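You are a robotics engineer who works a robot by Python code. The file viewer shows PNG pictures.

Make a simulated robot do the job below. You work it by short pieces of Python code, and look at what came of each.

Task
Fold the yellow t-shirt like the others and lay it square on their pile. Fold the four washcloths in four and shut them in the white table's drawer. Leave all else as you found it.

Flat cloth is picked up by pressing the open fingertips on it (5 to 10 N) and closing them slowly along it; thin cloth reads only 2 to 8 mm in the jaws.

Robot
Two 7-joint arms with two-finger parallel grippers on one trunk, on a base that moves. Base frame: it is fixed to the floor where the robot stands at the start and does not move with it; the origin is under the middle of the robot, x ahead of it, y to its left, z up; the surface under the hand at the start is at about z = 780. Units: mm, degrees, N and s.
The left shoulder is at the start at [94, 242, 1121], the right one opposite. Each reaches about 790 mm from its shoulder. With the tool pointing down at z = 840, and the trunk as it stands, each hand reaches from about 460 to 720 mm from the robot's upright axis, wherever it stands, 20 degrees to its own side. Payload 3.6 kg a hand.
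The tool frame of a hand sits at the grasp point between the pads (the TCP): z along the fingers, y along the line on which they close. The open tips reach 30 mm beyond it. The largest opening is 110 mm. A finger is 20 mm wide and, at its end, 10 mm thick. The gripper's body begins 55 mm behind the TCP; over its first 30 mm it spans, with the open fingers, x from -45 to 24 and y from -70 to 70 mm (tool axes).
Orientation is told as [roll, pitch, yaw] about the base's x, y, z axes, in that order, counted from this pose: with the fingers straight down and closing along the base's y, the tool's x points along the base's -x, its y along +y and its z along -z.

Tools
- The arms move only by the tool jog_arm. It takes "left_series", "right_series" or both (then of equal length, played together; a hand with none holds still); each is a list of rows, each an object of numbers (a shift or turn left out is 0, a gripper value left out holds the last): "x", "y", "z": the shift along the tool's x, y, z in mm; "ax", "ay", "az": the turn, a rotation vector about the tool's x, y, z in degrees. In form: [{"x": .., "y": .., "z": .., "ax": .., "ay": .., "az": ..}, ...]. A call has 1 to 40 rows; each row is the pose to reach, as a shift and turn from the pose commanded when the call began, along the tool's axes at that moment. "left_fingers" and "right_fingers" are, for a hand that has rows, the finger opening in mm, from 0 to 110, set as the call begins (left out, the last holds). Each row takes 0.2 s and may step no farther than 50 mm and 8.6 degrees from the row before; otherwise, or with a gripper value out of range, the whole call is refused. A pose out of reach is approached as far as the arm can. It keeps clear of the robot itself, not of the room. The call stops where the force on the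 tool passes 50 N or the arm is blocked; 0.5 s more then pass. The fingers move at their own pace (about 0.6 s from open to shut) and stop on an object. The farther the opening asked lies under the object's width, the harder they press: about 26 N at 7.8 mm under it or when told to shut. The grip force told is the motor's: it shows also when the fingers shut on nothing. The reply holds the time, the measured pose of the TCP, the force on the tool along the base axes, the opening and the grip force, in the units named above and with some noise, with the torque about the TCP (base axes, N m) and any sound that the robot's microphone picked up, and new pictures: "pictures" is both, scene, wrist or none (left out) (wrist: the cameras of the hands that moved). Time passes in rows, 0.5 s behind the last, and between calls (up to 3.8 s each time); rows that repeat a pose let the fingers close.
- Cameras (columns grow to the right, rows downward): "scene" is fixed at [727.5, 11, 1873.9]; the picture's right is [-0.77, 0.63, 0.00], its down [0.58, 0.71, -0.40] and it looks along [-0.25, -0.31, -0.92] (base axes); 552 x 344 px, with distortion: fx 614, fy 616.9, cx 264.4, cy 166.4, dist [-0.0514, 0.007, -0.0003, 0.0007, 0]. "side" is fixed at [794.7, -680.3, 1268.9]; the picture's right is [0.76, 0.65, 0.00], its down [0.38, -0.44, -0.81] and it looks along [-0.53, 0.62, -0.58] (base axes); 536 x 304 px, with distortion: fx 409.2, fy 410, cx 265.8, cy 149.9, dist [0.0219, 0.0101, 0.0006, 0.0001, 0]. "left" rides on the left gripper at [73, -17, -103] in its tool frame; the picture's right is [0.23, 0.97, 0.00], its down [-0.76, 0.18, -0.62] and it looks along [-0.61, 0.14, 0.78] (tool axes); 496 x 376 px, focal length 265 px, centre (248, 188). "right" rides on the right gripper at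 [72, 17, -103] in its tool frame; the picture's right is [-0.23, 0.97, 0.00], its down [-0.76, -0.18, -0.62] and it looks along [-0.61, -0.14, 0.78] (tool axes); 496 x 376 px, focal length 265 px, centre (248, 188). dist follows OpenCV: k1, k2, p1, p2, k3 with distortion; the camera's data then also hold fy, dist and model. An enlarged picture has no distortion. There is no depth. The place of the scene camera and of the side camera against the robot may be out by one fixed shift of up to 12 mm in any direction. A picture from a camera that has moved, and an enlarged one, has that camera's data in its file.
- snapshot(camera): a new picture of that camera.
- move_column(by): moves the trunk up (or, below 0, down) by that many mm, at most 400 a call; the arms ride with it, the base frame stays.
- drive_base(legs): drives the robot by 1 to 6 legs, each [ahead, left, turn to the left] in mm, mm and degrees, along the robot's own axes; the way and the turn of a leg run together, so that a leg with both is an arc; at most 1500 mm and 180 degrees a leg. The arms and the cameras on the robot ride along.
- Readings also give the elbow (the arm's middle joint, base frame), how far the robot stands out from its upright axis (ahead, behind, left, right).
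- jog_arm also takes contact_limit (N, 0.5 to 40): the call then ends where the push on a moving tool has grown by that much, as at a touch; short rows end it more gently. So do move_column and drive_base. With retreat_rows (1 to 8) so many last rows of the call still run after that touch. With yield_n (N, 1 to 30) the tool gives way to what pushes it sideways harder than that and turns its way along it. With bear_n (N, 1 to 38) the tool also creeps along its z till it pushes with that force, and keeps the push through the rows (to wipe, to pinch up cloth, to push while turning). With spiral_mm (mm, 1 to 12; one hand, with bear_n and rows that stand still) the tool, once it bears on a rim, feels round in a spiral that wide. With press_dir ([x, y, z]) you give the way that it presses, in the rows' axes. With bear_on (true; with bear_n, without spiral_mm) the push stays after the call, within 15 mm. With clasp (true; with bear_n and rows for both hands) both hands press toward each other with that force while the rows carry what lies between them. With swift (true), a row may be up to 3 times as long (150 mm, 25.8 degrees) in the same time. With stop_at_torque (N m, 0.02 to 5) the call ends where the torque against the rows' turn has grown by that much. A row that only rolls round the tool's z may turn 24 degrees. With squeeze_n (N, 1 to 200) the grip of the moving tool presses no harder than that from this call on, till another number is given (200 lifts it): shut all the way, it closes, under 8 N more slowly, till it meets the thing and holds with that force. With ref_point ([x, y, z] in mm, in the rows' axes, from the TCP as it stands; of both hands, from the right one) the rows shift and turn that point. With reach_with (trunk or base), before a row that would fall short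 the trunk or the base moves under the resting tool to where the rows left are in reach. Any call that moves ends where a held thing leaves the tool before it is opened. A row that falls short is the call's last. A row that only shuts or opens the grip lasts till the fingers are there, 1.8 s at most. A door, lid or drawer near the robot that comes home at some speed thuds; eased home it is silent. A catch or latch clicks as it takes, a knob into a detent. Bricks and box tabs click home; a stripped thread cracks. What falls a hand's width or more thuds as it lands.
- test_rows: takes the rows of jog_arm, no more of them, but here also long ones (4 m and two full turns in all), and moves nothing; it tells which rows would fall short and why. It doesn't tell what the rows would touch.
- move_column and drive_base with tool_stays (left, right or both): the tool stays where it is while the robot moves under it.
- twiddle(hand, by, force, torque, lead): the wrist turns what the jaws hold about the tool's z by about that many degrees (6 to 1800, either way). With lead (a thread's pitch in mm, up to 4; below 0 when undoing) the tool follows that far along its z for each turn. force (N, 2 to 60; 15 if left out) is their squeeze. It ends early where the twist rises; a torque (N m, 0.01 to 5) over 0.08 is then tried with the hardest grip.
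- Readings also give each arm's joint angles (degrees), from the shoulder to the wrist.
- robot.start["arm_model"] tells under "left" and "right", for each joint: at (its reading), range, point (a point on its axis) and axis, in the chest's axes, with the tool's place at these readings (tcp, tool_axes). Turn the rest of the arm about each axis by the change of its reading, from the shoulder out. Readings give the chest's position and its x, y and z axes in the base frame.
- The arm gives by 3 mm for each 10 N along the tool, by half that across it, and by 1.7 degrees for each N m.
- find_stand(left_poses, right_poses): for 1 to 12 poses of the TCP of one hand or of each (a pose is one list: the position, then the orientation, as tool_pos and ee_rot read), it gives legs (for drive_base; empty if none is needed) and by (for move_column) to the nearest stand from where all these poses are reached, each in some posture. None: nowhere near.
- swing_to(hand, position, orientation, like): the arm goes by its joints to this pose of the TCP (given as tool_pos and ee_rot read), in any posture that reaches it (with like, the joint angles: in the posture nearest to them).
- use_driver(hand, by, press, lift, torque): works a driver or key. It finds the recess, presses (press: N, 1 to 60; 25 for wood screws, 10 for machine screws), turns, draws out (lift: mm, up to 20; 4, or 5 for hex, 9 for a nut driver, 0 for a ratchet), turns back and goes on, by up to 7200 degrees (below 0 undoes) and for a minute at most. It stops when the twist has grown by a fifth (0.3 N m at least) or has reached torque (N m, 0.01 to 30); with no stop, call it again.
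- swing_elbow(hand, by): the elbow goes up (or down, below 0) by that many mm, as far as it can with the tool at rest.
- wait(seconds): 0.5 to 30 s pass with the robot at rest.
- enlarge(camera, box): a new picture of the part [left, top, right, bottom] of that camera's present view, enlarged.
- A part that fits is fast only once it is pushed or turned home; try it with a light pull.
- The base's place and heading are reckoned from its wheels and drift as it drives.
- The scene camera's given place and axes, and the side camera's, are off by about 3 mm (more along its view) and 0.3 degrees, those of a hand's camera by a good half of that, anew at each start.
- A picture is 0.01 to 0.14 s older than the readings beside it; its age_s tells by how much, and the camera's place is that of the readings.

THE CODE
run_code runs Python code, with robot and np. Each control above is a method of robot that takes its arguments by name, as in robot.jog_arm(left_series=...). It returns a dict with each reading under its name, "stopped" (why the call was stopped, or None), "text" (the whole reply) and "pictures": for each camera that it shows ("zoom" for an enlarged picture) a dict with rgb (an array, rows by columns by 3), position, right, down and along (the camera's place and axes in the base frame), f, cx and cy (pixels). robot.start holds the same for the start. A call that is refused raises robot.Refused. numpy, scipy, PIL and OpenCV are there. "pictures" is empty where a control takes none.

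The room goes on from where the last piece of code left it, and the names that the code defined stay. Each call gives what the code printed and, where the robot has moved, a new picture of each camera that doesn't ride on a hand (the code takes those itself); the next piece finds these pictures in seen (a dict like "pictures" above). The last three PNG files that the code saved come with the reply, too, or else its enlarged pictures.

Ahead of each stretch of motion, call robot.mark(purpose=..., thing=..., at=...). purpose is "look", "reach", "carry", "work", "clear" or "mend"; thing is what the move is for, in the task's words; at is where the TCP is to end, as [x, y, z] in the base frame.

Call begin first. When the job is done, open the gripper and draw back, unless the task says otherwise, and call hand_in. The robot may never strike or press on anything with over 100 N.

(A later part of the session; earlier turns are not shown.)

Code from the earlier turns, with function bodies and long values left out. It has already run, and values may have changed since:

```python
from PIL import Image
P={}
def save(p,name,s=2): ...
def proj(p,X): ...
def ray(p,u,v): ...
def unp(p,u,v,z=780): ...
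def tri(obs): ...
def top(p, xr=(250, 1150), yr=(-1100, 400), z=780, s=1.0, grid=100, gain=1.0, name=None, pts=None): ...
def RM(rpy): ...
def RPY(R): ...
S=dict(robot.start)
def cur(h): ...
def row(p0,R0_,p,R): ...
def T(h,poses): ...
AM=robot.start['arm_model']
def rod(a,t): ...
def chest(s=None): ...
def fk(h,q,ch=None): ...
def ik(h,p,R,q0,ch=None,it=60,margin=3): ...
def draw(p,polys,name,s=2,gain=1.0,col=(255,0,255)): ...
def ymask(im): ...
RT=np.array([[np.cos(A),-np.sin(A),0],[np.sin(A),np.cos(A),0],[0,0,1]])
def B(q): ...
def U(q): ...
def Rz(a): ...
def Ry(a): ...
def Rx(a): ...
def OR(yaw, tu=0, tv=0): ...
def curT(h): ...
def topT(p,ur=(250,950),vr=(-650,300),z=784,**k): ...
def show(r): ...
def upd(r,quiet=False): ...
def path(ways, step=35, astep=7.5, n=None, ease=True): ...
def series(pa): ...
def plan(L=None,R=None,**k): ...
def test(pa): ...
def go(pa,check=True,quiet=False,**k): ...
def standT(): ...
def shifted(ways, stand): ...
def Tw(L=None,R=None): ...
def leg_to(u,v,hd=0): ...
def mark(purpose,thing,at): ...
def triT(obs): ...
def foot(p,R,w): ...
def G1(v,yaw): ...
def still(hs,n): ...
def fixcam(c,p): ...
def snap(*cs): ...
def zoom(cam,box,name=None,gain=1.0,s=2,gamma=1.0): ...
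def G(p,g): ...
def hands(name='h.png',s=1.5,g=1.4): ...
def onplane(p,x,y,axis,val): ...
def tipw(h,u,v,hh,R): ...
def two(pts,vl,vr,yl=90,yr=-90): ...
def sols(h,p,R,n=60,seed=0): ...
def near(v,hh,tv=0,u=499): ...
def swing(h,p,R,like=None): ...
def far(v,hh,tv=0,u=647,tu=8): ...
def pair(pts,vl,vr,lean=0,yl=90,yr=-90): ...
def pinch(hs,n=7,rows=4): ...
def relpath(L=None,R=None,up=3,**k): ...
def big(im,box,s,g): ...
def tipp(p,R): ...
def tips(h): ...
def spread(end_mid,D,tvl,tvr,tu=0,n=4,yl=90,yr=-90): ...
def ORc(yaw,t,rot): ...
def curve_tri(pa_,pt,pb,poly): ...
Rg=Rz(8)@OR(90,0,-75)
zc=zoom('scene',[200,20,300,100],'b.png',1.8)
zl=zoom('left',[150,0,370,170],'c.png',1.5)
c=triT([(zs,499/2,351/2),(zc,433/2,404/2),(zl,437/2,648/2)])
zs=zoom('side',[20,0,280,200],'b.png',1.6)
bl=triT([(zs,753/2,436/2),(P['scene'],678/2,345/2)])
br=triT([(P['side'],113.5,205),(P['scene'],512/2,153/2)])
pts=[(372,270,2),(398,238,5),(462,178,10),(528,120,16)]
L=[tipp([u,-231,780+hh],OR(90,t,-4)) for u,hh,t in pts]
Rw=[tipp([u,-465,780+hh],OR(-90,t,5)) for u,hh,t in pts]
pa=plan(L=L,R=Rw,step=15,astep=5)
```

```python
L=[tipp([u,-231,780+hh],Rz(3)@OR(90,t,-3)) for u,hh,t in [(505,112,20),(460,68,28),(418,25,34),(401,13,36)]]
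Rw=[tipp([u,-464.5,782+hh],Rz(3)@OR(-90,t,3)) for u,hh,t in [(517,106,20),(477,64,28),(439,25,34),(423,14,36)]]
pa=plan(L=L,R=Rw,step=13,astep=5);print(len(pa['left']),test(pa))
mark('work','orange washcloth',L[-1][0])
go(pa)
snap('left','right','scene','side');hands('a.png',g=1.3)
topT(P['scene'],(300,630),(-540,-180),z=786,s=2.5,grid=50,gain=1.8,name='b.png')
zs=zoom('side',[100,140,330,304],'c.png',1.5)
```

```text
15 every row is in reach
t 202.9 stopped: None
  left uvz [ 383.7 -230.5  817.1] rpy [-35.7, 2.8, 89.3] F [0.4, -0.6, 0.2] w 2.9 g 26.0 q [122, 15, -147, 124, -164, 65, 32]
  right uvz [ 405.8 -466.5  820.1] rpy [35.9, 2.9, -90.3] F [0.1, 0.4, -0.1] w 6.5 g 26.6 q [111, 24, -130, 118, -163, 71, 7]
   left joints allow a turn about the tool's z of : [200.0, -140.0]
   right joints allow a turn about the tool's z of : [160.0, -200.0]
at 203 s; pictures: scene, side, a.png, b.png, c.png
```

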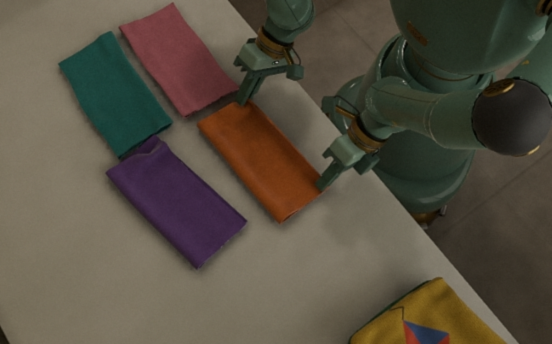

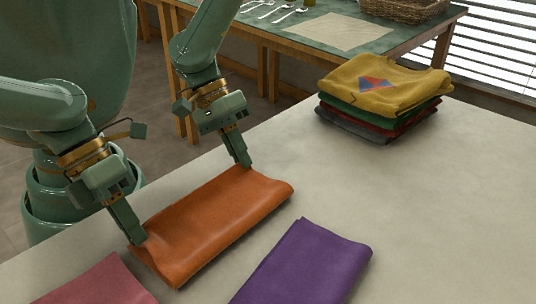

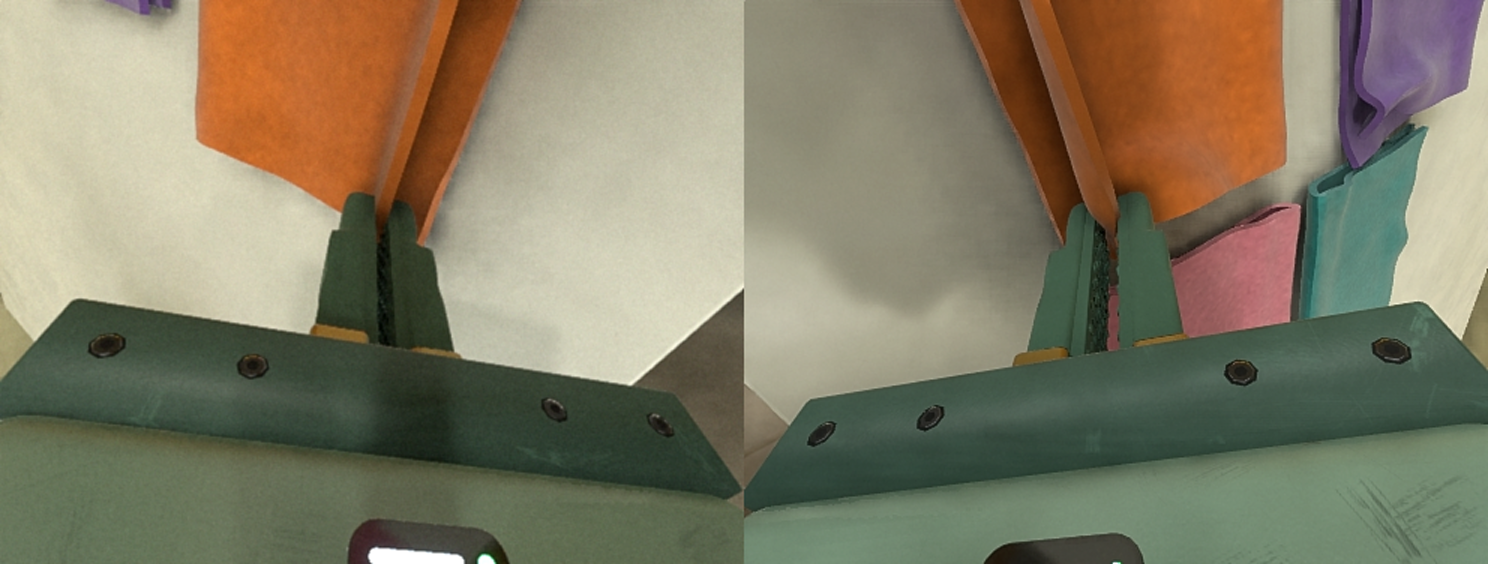

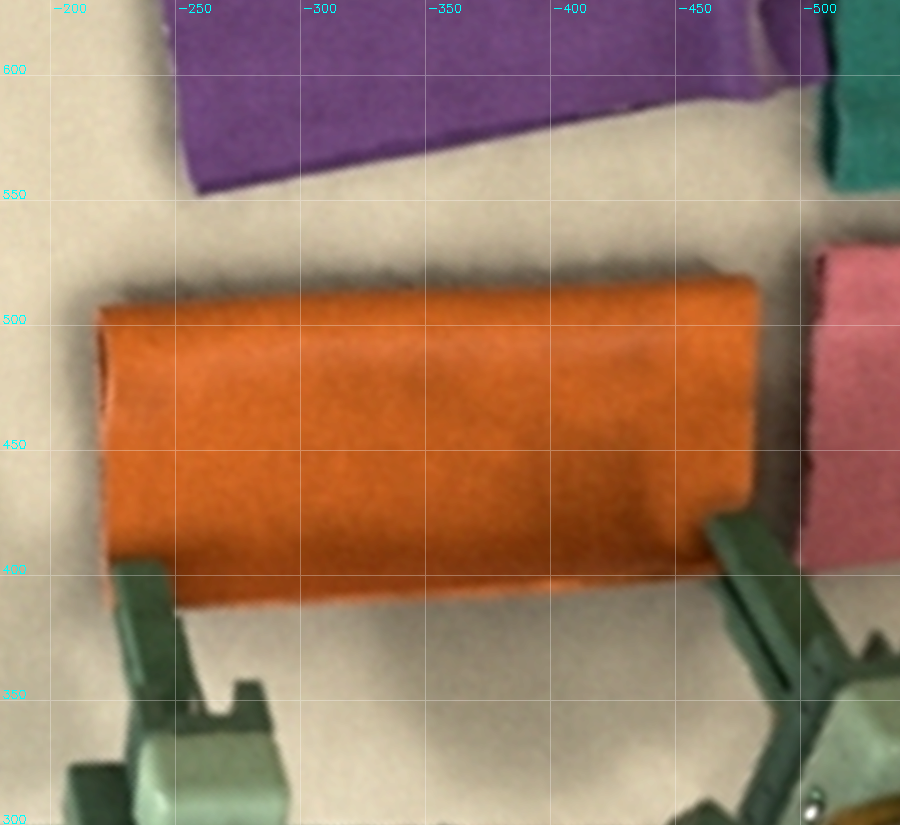

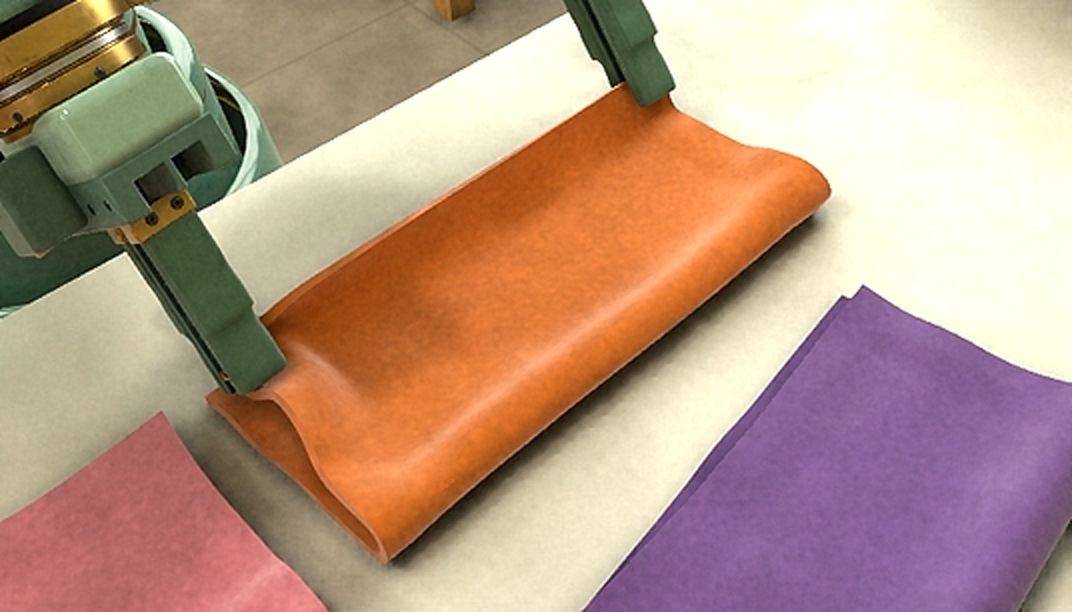

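```python
snap('left','right','scene','side')
for h in ('left','right'): print(h, curT(h)[0].round(1), tips(h))
print(S['text'] if 'text' in S else S.keys())
hands('h.png')
save(P['scene']['rgb'],'sc.png',2); save(P['side']['rgb'],'sd.png',2)
```

```text
left [ 383.7 -230.5  817.1] [ 401.25145708 -230.80145165  792.76657968]
right [ 405.8 -466.5  820.1] [ 423.2554189  -464.24568642  795.82987201]
time: 202.9
left_tool_pos: [368.7, -253.8, 817.1]
left_ee_rot: [-35.7, 2.8, 89.3]
left_contact_force: [0.4, -0.6, 0.2]
left_ft_torque: [0.01, 0.07, 0.06]
left_gripper_width: 2.9
left_finger_force: 26.0
left_joint angles: [122.0, 15.0, -146.7, 123.6, -163.8, 65.3, 31.7]
left_elbow: [281.9, -76.0, 1205.0]
right_tool_pos: [376.1, -490.7, 820.1]
right_ee_rot: [35.9, 2.9, -90.3]
right_contact_force: [0.1, 0.4, -0.1]
right_ft_torque: [-0.01, -0.02, -0.03]
right_gripper_width: 6.5
right_finger_force: 26.6
right_joint angles: [110.7, 23.6, -130.5, 117.8, -163.2, 70.7, 7.2]
right_elbow: [241.0, -727.1, 1148.9]
left joints allow a turn about the tool's z of: [200.0, -140.0]
right joints allow a turn about the tool's z of: [160.0, -200.0]
trunk travel left (down, up): [-240.0, 523.0]
robot x, y, heading: [-127.9, -357.2, -3.7]
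stands out: [540.0, 300.0, 380.0, 420.0]
chest position: [-50.1, -362.0, 1126.6]
chest axes: [[0.9764, -0.061, -0.2072], [0.0624, 0.9981, -0.0001], [0.2068, -0.0128, 0.9783]]
at 203 s; pictures: h.png, sc.png, sd.png
```

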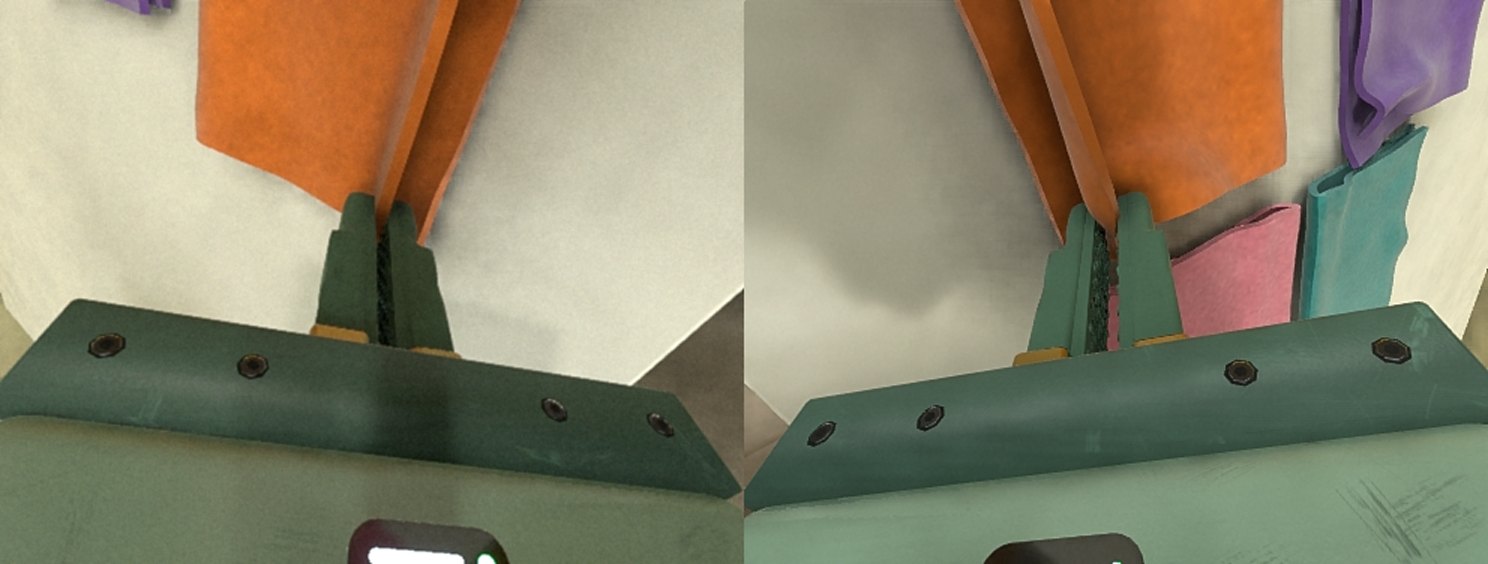

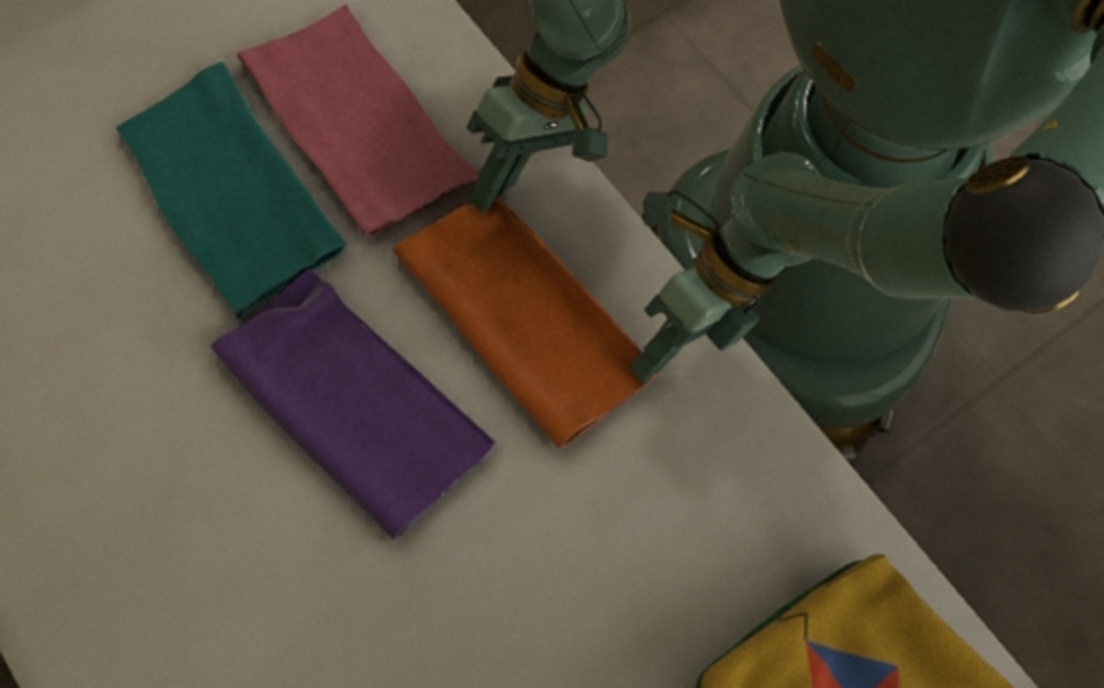

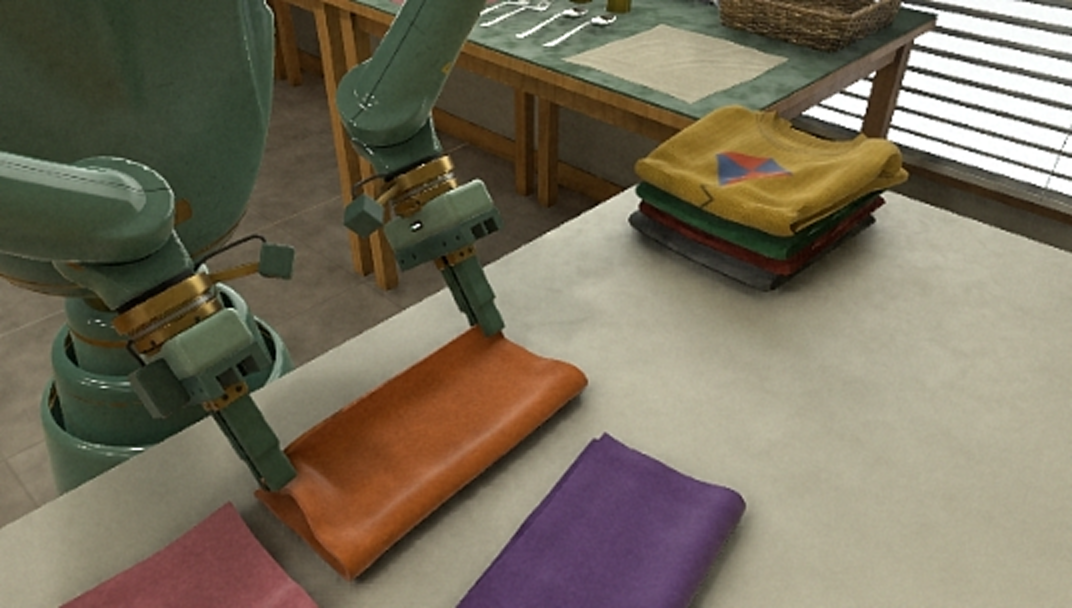

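```python
RL=lambda t:Rz(3)@OR(90,t,-3); RR=lambda t:Rz(3)@OR(-90,t,3)
L=[tipp((394,-228,806),RL(35)),tipp((384,-222,830),RL(29)),tipp((385,-220,890),RL(15))]
R=[tipp((416,-467,809),RR(35)),tipp((406,-473,833),RR(29)),tipp((407,-478,893),RR(15))]
pa=relpath(L,R,up=4,step=16)
print(test(pa),len(pa['left']))
mark('clear','orange washcloth',L[-1][0])
r=go(pa,left_fingers=20,right_fingers=22)
snap('left','right','scene','side');hands('h.png')
```

```text
every row is in reach 9
t 205.2 stopped: None
  left uvz [ 376.7 -218.7  919.2] rpy [-15.5, 3.1, 89.7] F [0.3, -0.2, 0.3] w 19.8 g 0.0 q [130, 34, -127, 121, -115, 67, -18]
  right uvz [ 398.7 -480.3  921.5] rpy [15.5, 3.2, -91.1] F [0.1, 0.0, -0.5] w 22.3 g 0.0 q [126, 30, -123, 114, -112, 68, -27]
   left joints allow a turn about the tool's z of : [160.0, -230.0]
   right joints allow a turn about the tool's z of : [230.0, -150.0]
at 205 s; pictures: scene, side, h.png
```

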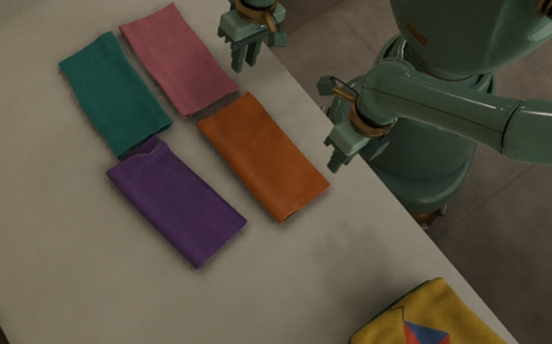

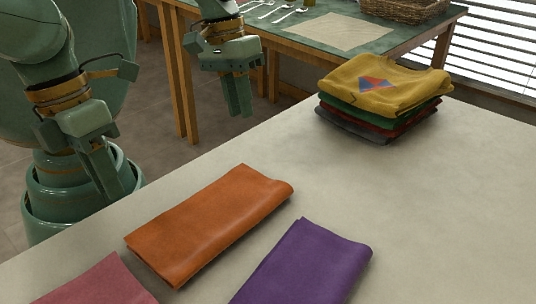

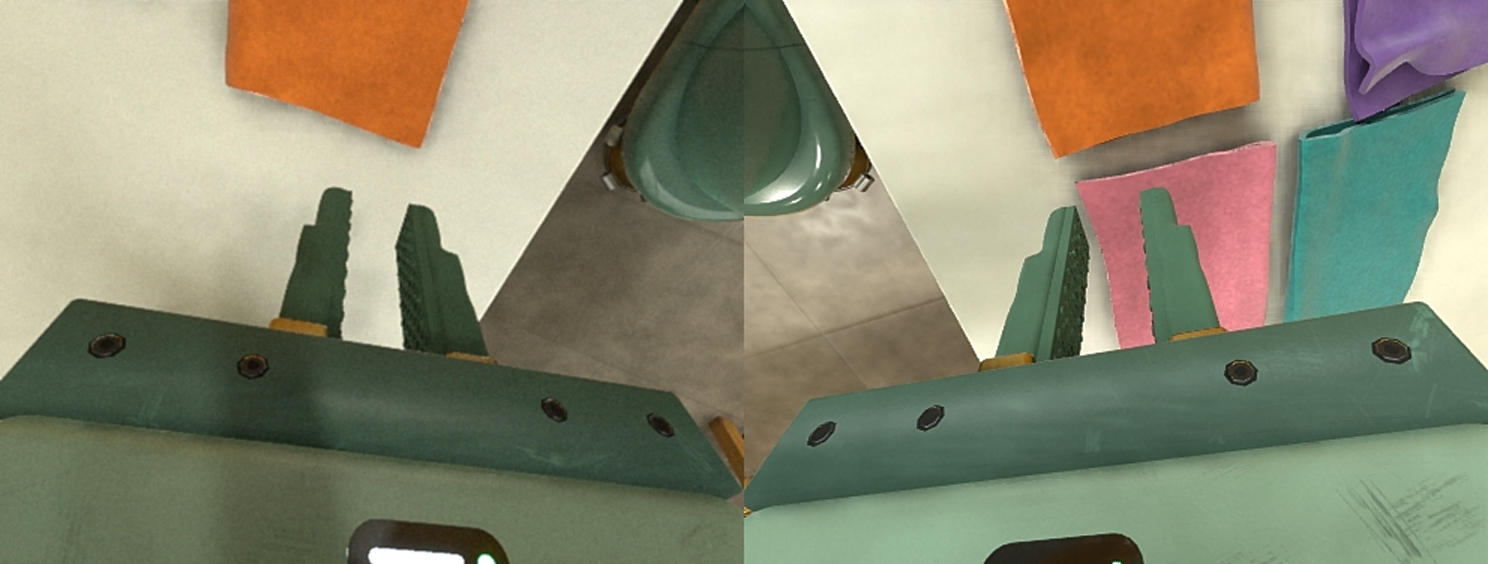

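```python
z1=zoom('scene',[40,0,350,280],'z1.png',1.6)
topT(z1,(330,780),(-820,-160),z=786,s=1.6,grid=50,gain=1.7,name='top.png')
z2=zoom('side',[100,130,400,304],'z2.png',1.0)
```

```text
at 205 s; pictures: z1.png, top.png, z2.png
```

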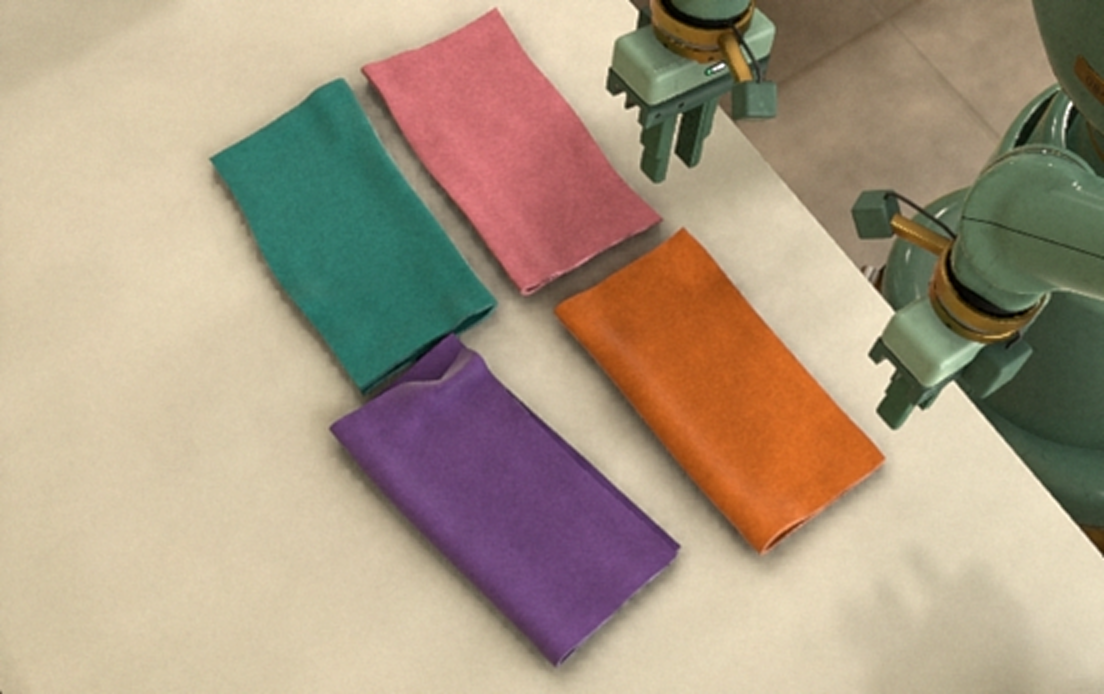

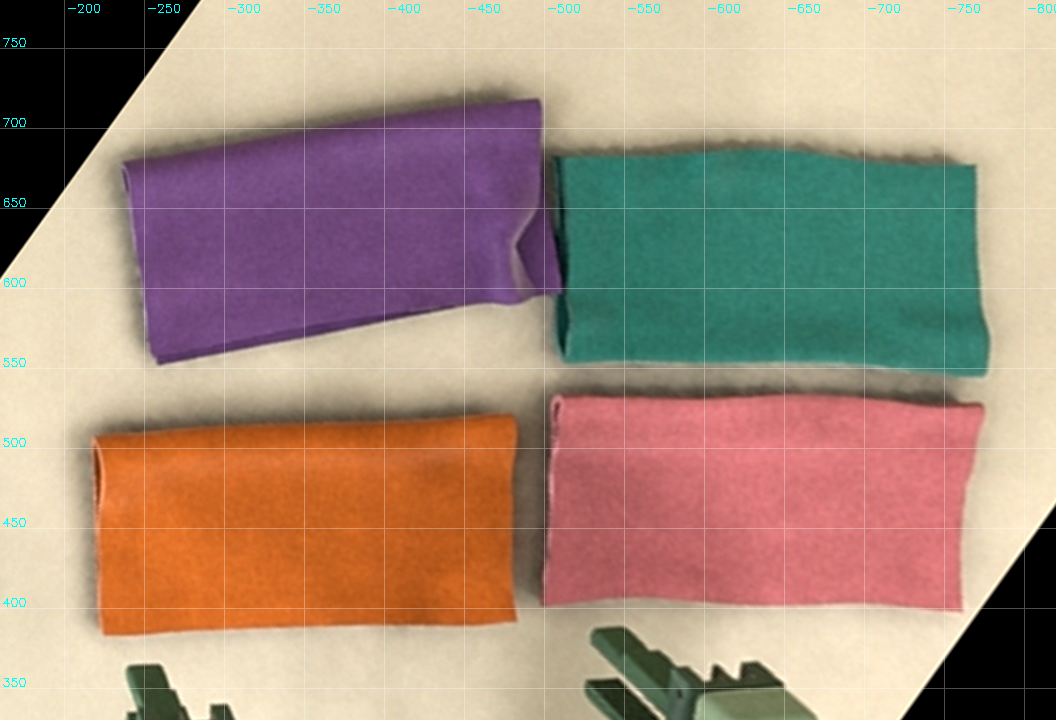

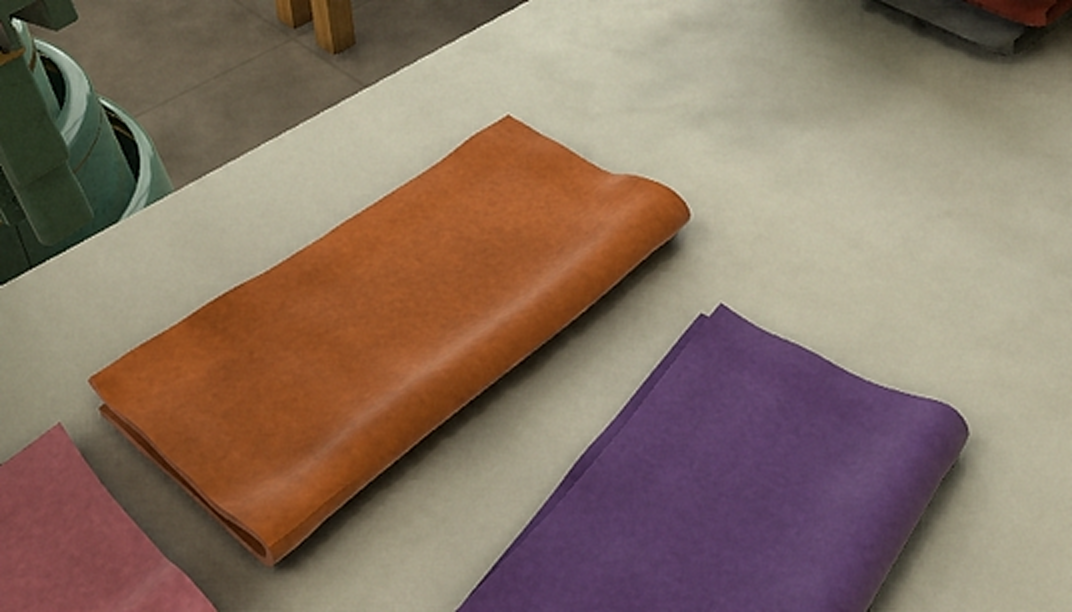

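```python
print(standT())
def ikT(h,p,R,stand,q0=None,dz=0):
    (pp,RR),=shifted([(np.array(p,float)-[0,0,dz],R)],stand)
    q0=S[h+'_joint angles'] if q0 is None else q0
    return ik(h,B(pp),RT@RR,q0,it=120)
for st in [(-105,-364,0),(-180,-364,0),(-250,-364,0),(-180,-450,0),(-180,-280,0)]:
  for t in (60,75,90):
    q=S['right_joint angles'];out=[]
    for p,tt in [((300,-540,900),30),((200,-577,800),t*.8),((200,-577,730),t),((280,-577,705),t),((150,-577,705),t),((20,-577,705),t)]:
        q,e=ikT('right',p,OR(-90,tt),st,q);out.append((round(e),q.round().astype(int).tolist()))
    print(st,t,[o[0] for o in out],out[3][1],out[5][1])
print(AM['right']['range'])
print(robot.find_stand(right_poses=[list(map(float,B((617,-640,812))))+list(map(float,RPY(RT@OR(0,20))))]))
```

```text
(array([-105.53691388, -364.43409529,    0.        ]), np.float64(-0.15000000000000036))
(-105, -364, 0) 60 [22, 100, 141, 141, 153, 175] [104, 10, -144, 119, -161, 91, 22] [86, -20, -144, 141, -161, 130, 52]
(-105, -364, 0) 75 [22, 112, 167, 185, 181, 208] [108, -20, -144, 126, -161, 123, 41] [83, -20, -144, 135, -161, 139, 50]
(-105, -364, 0) 90 [22, 130, 196, 210, 215, 243] [108, -20, -144, 125, -161, 127, 43] [81, -20, -144, 130, -161, 150, 50]
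(-180, -364, 0) 60 [0, 88, 150, 122, 150, 158] [104, 19, -144, 109, -161, 72, 15] [94, -20, -144, 139, -161, 126, 50]
(-180, -364, 0) 75 [0, 113, 169, 164, 179, 189] [103, 9, -144, 105, -161, 87, 20] [94, -20, -144, 137, -161, 132, 51]
(-180, -364, 0) 90 [0, 132, 197, 221, 208, 224] [109, -20, -144, 115, -161, 124, 36] [91, -20, -144, 130, -161, 145, 46]
(-250, -364, 0) 60 [0, 69, 120, 101, 138, 153] [103, 20, -144, 97, -161, 60, 14] [101, -19, -144, 137, -161, 121, 47]
(-250, -364, 0) 75 [0, 105, 162, 146, 175, 180] [102, 13, -144, 93, -161, 71, 16] [101, -20, -144, 135, -161, 128, 48]
(-250, -364, 0) 90 [0, 136, 198, 189, 212, 211] [100, 6, -144, 87, -161, 83, 20] [101, -20, -144, 132, -161, 134, 49]
(-180, -450, 0) 60 [0, 51, 101, 99, 112, 133] [103, -1, -144, 105, -161, 86, 24] [93, -20, -144, 130, -161, 117, 46]
(-180, -450, 0) 75 [0, 70, 131, 149, 145, 172] [104, -20, -144, 104, -161, 112, 29] [92, -20, -144, 128, -161, 123, 46]
(-180, -450, 0) 90 [0, 95, 167, 178, 182, 212] [105, -20, -144, 103, -161, 115, 31] [92, -20, -144, 125, -161, 131, 47]
(-180, -280, 0) 60 [0, 73, 125, 0, 0, 0] [-4, -18, 26, 113, -161, 48, -151] [-59, 22, -2, 124, -101, -19, -143]
(-180, -280, 0) 75 [0, 94, 156, 0, 0, 0] [-12, 8, 4, 105, -160, 7, -105] [-55, 13, 0, 113, -150, -34, -91]
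(-180, -280, 0) 90 [0, 112, 184, 0, 0, 0] [55, 48, -120, 93, -29, -106, -95] [18, 53, -114, 100, -34, -142, -81]
[[-66.0, 170.0], [-23.0, 147.0], [-147.0, 147.0], [2.0, 144.0], [-164.0, 164.0], [-164.0, 164.0], [-172.0, 172.0]]
{'stopped': None, 'text': 'legs: []\nby: -200.0', 'legs': [], 'by': -200.0, 'pictures': {}}
at 205 s; pictures: scene, side
```

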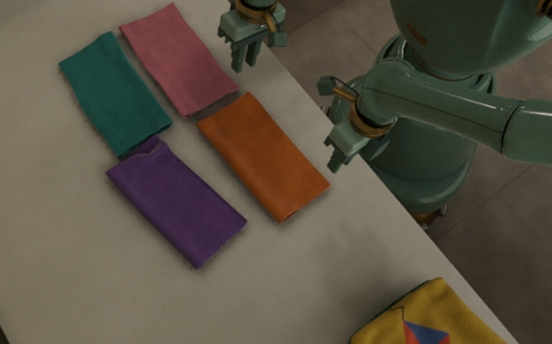

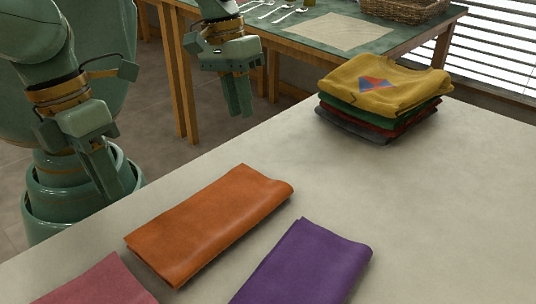

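```python
def solsS(h,p,R,stand,n=80,dz=0):
    (pp,RR),=shifted([(np.array(p,float)-[0,0,dz],R)],stand)
    return sols(h,pp,RR,n=n)
q0=np.array(S['right_joint angles'])
for st in [(-180,-364,0),(-250,-364,0)]:
  for yaw in (-90,90):
    for t in (60,80):
        ss=solsS('right',(280,-577,705),OR(yaw,t),st,n=60)
        ss.sort(key=lambda s:np.abs(np.array(s[1])-q0).max())
        print(st,yaw,t,len(ss))
        for s in ss[:4]: print('    ',s)
```

```text
(-180, -364, 0) -90 60 28
     (3, [-9, -20, 10, 113, 22, -37, 68], [-88, -504, 837])
     (3, [-9, -20, 10, 113, 22, -37, 68], [-88, -504, 837])
     (10, [23, 46, -64, 113, -14, -69, -162], [48, -813, 894])
     (9, [22, 46, -62, 113, -15, -69, -163], [44, -811, 891])
(-180, -364, 0) -90 80 40
     (17, [0, 30, -38, 102, -66, -46, -155], [-44, -746, 844])
     (17, [0, 30, -38, 102, -66, -47, -155], [-43, -747, 844])
     (16, [-1, 28, -35, 102, -67, -44, -156], [-50, -740, 842])
     (27, [12, 39, -56, 102, -54, -62, -145], [6, -783, 864])
(-180, -364, 0) 90 60 29
     (31, [2, 32, -35, 113, -18, -54, -11], [-33, -757, 849])
     (31, [-4, 22, -23, 113, -16, -47, -29], [-65, -712, 833])
     (31, [-5, 19, -21, 113, -15, -45, -34], [-72, -700, 830])
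     (31, [-6, 18, -19, 113, -14, -44, -36], [-75, -692, 828])
(-180, -364, 0) 90 80 33
     (42, [-2, 28, -35, 102, -68, -43, 23], [-52, -737, 841])
     (42, [-3, 27, -33, 102, -69, -41, 22], [-57, -732, 839])
     (42, [-7, 19, -23, 102, -77, -30, 17], [-81, -696, 831])
     (33, [-10, 10, -15, 102, -86, -19, 13], [-98, -655, 826])
(-250, -364, 0) -90 60 28
     (15, [42, 44, -77, 103, -6, -67, -157], [119, -804, 916])
     (3, [4, -20, 13, 103, 18, -40, 70], [-20, -506, 826])
     (3, [4, -20, 13, 103, 18, -40, 70], [-20, -506, 826])
     (9, [36, 43, -69, 103, -8, -65, -163], [102, -799, 901])
(-250, -364, 0) -90 80 40
     (26, [24, 36, -59, 93, -49, -58, -146], [60, -770, 864])
     (26, [24, 36, -59, 93, -49, -58, -146], [60, -770, 864])
     (26, [23, 36, -59, 93, -49, -58, -146], [59, -769, 863])
     (17, [0, -6, 1, 93, -129, 2, -148], [-43, -573, 812])
(-250, -364, 0) 90 60 30
     (41, [8, 19, -23, 103, -9, -46, -35], [-4, -696, 822])
     (40, [7, 17, -21, 103, -8, -45, -38], [-8, -688, 820])
     (39, [6, 16, -20, 103, -7, -45, -41], [-11, -681, 818])
     (41, [15, 31, -38, 103, -11, -53, -13], [30, -749, 846])
(-250, -364, 0) 90 80 35
     (46, [8, 23, -32, 93, -65, -35, 17], [-4, -712, 827])
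     (46, [8, 23, -33, 93, -65, -36, 18], [-2, -715, 828])
     (38, [4, 15, -22, 93, -71, -25, 9], [-23, -678, 818])
     (23, [0, 0, -5, 93, -73, -6, -14], [-42, -603, 811])
at 205 s; pictures: none, as the robot has not moved
```

```python
q0=np.array(S['right_joint angles'])
print('wrist-tcp',np.linalg.norm(fk('right',q0)[0]-fk('right',q0)[2][5]), [U(p).round().tolist() for p in fk('right',q0)[2]])
for st in [(-230,-340,0),(-270,-364,0),(-300,-364,0)]:
  for t in (60,70):
    q=[42,44,-77,103,-6,-67,10];out=[]
    for p,tt in [((170,-577,790),t-5),((230,-577,730),t),((282,-577,706),t),((150,-577,706),t),((10,-577,706),t),((-20,-577,730),t)]:
        q,e=ikT('right',p,OR(90,tt),st,q);out.append((round(e),q.round().astype(int).tolist()))
    print(st,t,[o[0] for o in out],out[0][1],out[2][1],out[4][1])
st=(-270,-364,0)
for pe,t,ql in [((150,-590,820),50,[60,44,-85,110,5,-70,10]),((150,-590,820),50,[90,40,-110,110,25,-70,10]),((150,-590,790),55,[30,40,-55,110,0,-70,0])]:
    q1,e=ikT('right',pe,OR(90,t),st,ql)
    print(q1.round(),e)
    for s in np.linspace(0,1,9):
        pp,RR,pts,_=fk('right',q0+(q1-q0)*s)
        off=np.array([st[0],st[1],0])-standT()[0]
        print('   ',(U(pp+30*RR[:,2])+off).round(),(U(pts[5])+off).round(),(U(pts[3])+off).round())
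```

```text
wrist-tcp 189.9995846351301 [[-8.0, -538.0, 1122.0], [-8.0, -606.0, 1122.0], [66.0, -653.0, 1156.0], [256.0, -739.0, 1225.0], [305.0, -663.0, 1191.0], [348.0, -493.0, 1105.0], [363.0, -489.0, 1052.0]]
(-230, -340, 0) 60 [0, 0, 0, 0, 0, 0] [28, 62, -71, 139, 3, -87, 23] [37, 49, -73, 106, -9, -65, 22] [1, 58, -82, 127, -40, -92, 46]
(-230, -340, 0) 70 [0, 0, 0, 0, 0, 0] [24, 61, -72, 135, -15, -85, 29] [34, 47, -74, 102, -27, -66, 33] [-1, 55, -82, 120, -50, -96, 54]
(-270, -364, 0) 60 [0, 0, 0, 0, 0, 0] [33, 55, -69, 133, 9, -88, 18] [42, 42, -73, 99, -6, -63, 18] [7, 54, -80, 126, -33, -90, 39]
(-270, -364, 0) 70 [0, 0, 0, 0, 0, 0] [29, 54, -71, 130, -9, -85, 24] [39, 41, -74, 95, -24, -63, 30] [5, 51, -81, 120, -45, -93, 47]
(-300, -364, 0) 60 [0, 0, 0, 0, 0, 0] [37, 53, -68, 129, 12, -85, 16] [45, 40, -73, 93, -4, -59, 15] [10, 53, -78, 126, -29, -87, 36]
(-300, -364, 0) 70 [0, 0, 0, 0, 0, 0] [33, 53, -70, 126, -6, -81, 21] [42, 38, -74, 90, -23, -59, 28] [8, 51, -79, 119, -43, -89, 44]
[ 48.  62. -80. 141.  22. -94.  25.] 3.3643145881245187
    [ 242. -478.  893.] [ 184. -492. 1105.] [  92. -739. 1225.]
    [ 173. -398.  874.] [ 167. -499. 1070.] [  96. -757. 1178.]
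    [ 130. -337.  901.] [ 149. -507. 1039.] [  91. -775. 1133.]
    [ 130. -310.  944.] [ 128. -518. 1013.] [  77. -792. 1091.]
    [ 164. -320.  970.] [ 106. -531.  991.] [  56. -809. 1055.]
    [ 207. -364.  961.] [  83. -545.  972.] [  29. -825. 1025.]
    [ 232. -432.  917.] [  58. -560.  958.] [  -2. -840. 1003.]
    [ 222. -512.  854.] [  32. -575.  947.] [ -35. -854.  989.]
    [ 175. -591.  798.] [   6. -590.  940.] [ -68. -867.  984.]
[  74.   61. -109.  141.   24.  -96.   39.] 3.361615264080641
    [ 242. -478.  893.] [ 184. -492. 1105.] [  92. -739. 1225.]
    [ 181. -414.  872.] [ 170. -505. 1072.] [  92. -757. 1192.]
    [ 142. -362.  888.] [ 153. -518. 1042.] [  88. -775. 1160.]
    [ 138. -334.  919.] [ 133. -531. 1016.] [  79. -792. 1129.]
    [ 165. -337.  940.] [ 110. -544.  993.] [  65. -808. 1102.]
    [ 202. -374.  932.] [  86. -556.  974.] [  48. -824. 1077.]
    [ 224. -436.  896.] [  60. -568.  958.] [  27. -838. 1057.]
    [ 216. -512.  845.] [  33. -579.  947.] [   4. -852. 1041.]
    [ 175. -591.  798.] [   6. -590.  940.] [ -21. -864. 1030.]
[ 14.  53. -51. 136.   4. -83.   7.] 0.12534505058492276
    [ 242. -478.  893.] [ 184. -492. 1105.] [  92. -739. 1225.]
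    [ 165. -382.  869.] [ 165. -487. 1063.] [ 102. -751. 1161.]
    [ 116. -312.  899.] [ 145. -488. 1028.] [  96. -764. 1098.]
    [ 113. -281.  948.] [ 124. -495.  998.] [  76. -778. 1040.]
    [ 150. -294.  979.] [ 102. -508.  972.] [  43. -791.  991.]
    [ 200. -343.  970.] [  78. -525.  948.] [   1. -804.  953.]
    [ 231. -418.  918.] [  53. -546.  928.] [ -47. -818.  928.]
    [ 224. -505.  844.] [  24. -568.  911.] [ -98. -830.  917.]
    [ 174. -591.  773.] [  -6. -591.  899.] [-146. -843.  919.]
at 205 s; pictures: none, as the robot has not moved
```

```python
snap('scene','side','left','right')
topT(P['scene'],(-1100,400),(-1400,400),z=0,s=.5,grid=200,gain=2.0,name='f1.png')
zoom('side',[0,0,260,260],'z2.png',1.5)
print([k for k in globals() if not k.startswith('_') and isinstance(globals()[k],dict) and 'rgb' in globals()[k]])
```

```text
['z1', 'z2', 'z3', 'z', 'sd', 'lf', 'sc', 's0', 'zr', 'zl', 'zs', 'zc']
at 205 s; pictures: f1.png, z2.png
```

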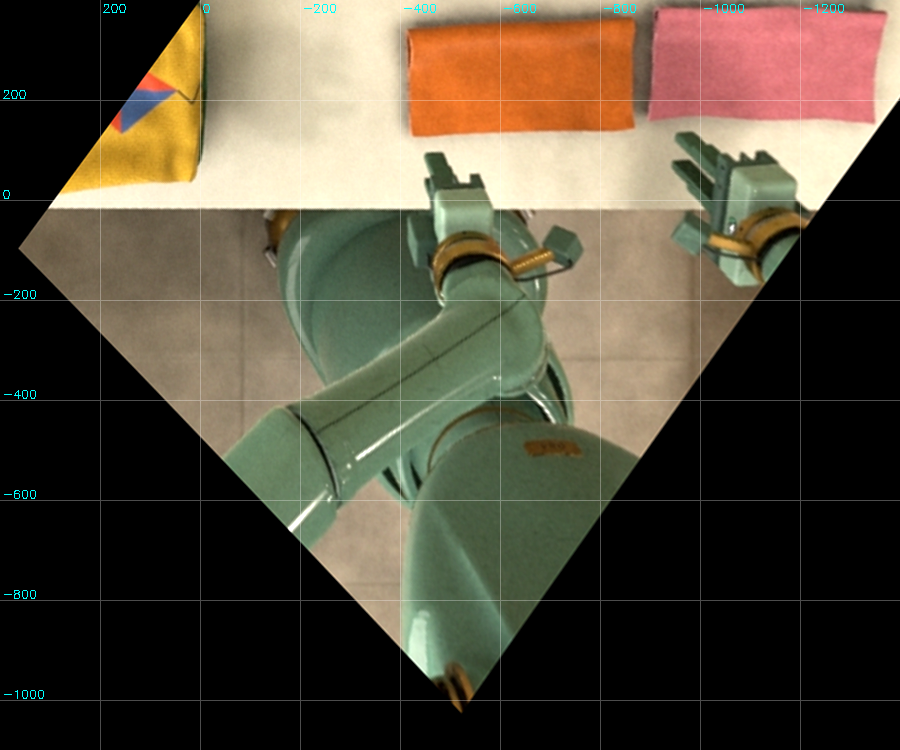

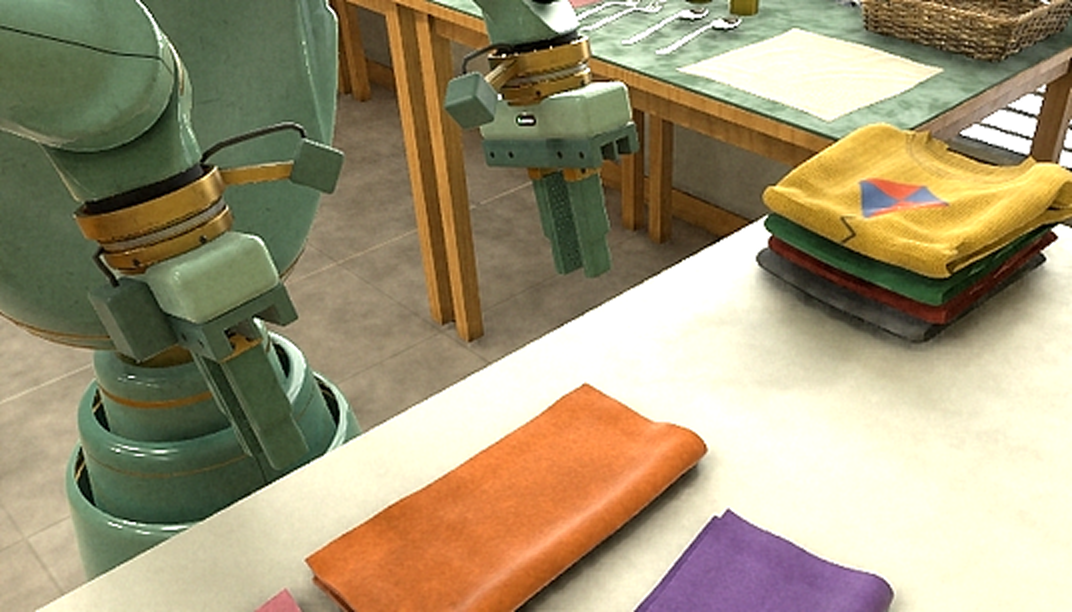

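```python
mark('reach','drawer handle',(215,-485,921))
r=upd(robot.drive_base(legs=[leg_to(-285,-368,0)],tool_stays='left'))
print(standT())
snap('left','right');hands('h.png')
```

```text
t 209.2 stopped: None
  left uvz [ 375.6 -218.4  919.1] rpy [-15.3, 3.0, 89.7] F [-0.1, -0.3, 0.3] w 19.8 g 0.1 q [117, 20, -121, 71, -97, 69, -57]
  right uvz [ 218.7 -481.9  921.9] rpy [15.6, 3.1, -90.9] F [0.0, 0.1, -0.1] w 22.3 g 0.1 q [126, 30, -123, 114, -113, 68, -26]
(array([-280.97186376, -369.30629804,    0.        ]), np.float64(0.25))
at 209 s; pictures: scene, side, h.png
```

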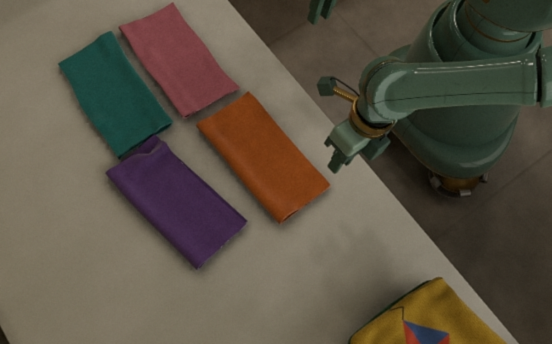

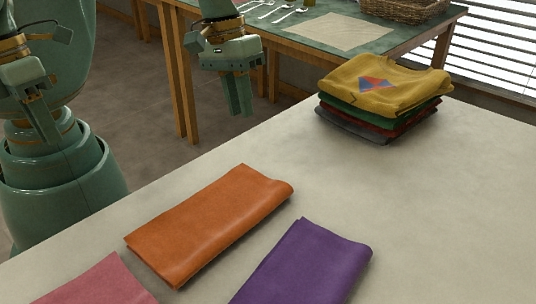

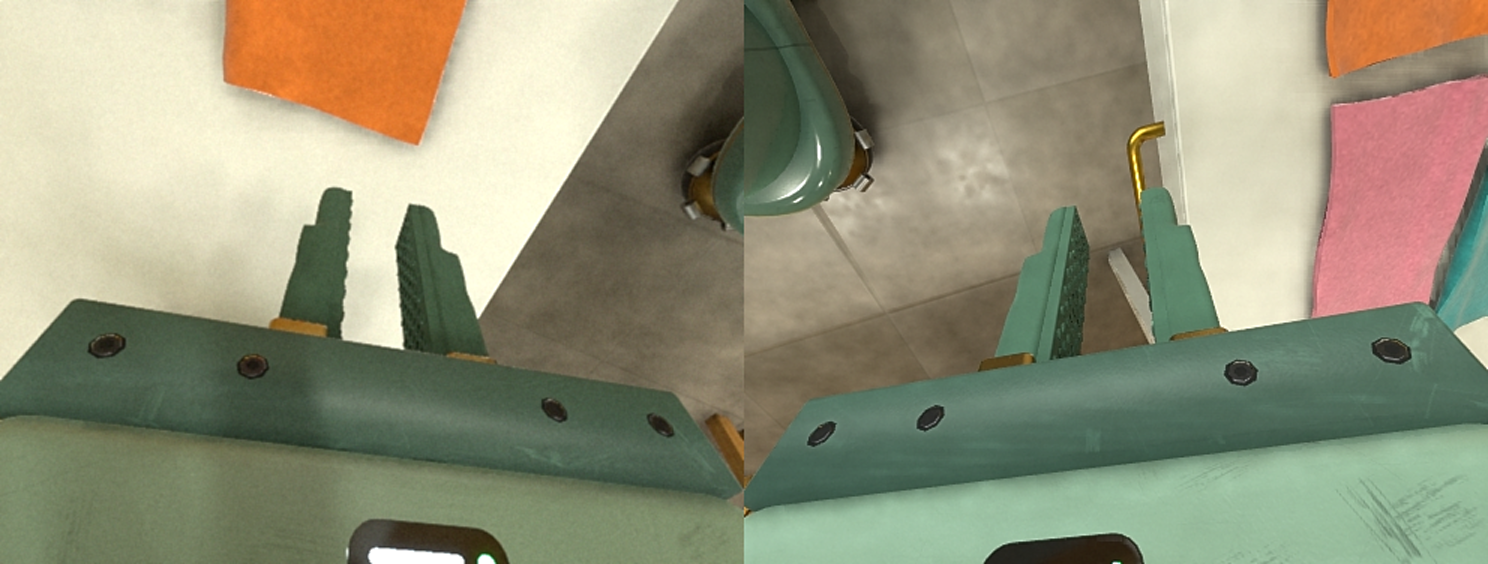

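```python
hv1=zoom('right',[200,40,340,240],'hv1.png',1.0)
hv1f=P['right']
q0=np.array(S['right_joint angles'])
pe=(165,-578,765);Re=OR(90,62)
q1,e=ik('right',B(pe),RT@Re,[45,45,-80,125,0,-75,20],it=150);print(q1.round(),e)
mx=-1e9
for s in np.linspace(0,1,11):
    pp,RR,pts,_=fk('right',q0+(q1-q0)*s);t_=U(pp+30*RR[:,2]);mx=max(mx,t_[0]);print('   ',t_.round(),U(pts[5]).round(),U(pts[3]).round())
if e<1 and mx<260:
    mark('reach','drawer handle',pe)
    swing('right',pe,Re,like=q1)
    snap('right');save(P['right']['rgb'],'r.png',2)
```

```text
[ 37.  53. -79. 125.  -5. -84.  27.] 0.21700818656155055
    [ 226. -480.  893.] [ 168. -494. 1105.] [  77. -741. 1226.]
    [ 180. -417.  867.] [ 160. -496. 1071.] [  84. -751. 1184.]
    [ 143. -362.  868.] [ 150. -499. 1039.] [  85. -762. 1142.]
    [ 126. -322.  886.] [ 138. -504. 1010.] [  78. -772. 1101.]
    [ 132. -303.  910.] [ 124. -511.  982.] [  66. -783. 1064.]
    [ 156. -307.  924.] [ 107. -519.  955.] [  48. -793. 1029.]
    [ 189. -333.  920.] [  89. -529.  931.] [  25. -803.  999.]
    [ 218. -379.  895.] [  69. -540.  908.] [  -2. -813.  974.]
    [ 232. -439.  853.] [  47. -552.  888.] [ -31. -822.  955.]
    [ 224. -507.  801.] [  23. -565.  870.] [ -63. -832.  941.]
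    [ 191. -578.  751.] [  -3. -578.  854.] [ -94. -841.  934.]
t 212.6 stopped: None
  left uvz [ 376.1 -218.1  918.8] rpy [-15.3, 3.0, 89.7] F [-0.1, 0.0, 0.2] w 19.8 g 0.0 q [117, 20, -121, 72, -97, 69, -57]
  right uvz [ 164.9 -578.4  764.9] rpy [-62.1, 0.0, 86.4] F [0.1, 0.1, -0.1] w 22.3 g 0.1 q [37, 53, -78, 126, -6, -84, 27]
at 213 s; pictures: scene, side, hv1.png, r.png
```

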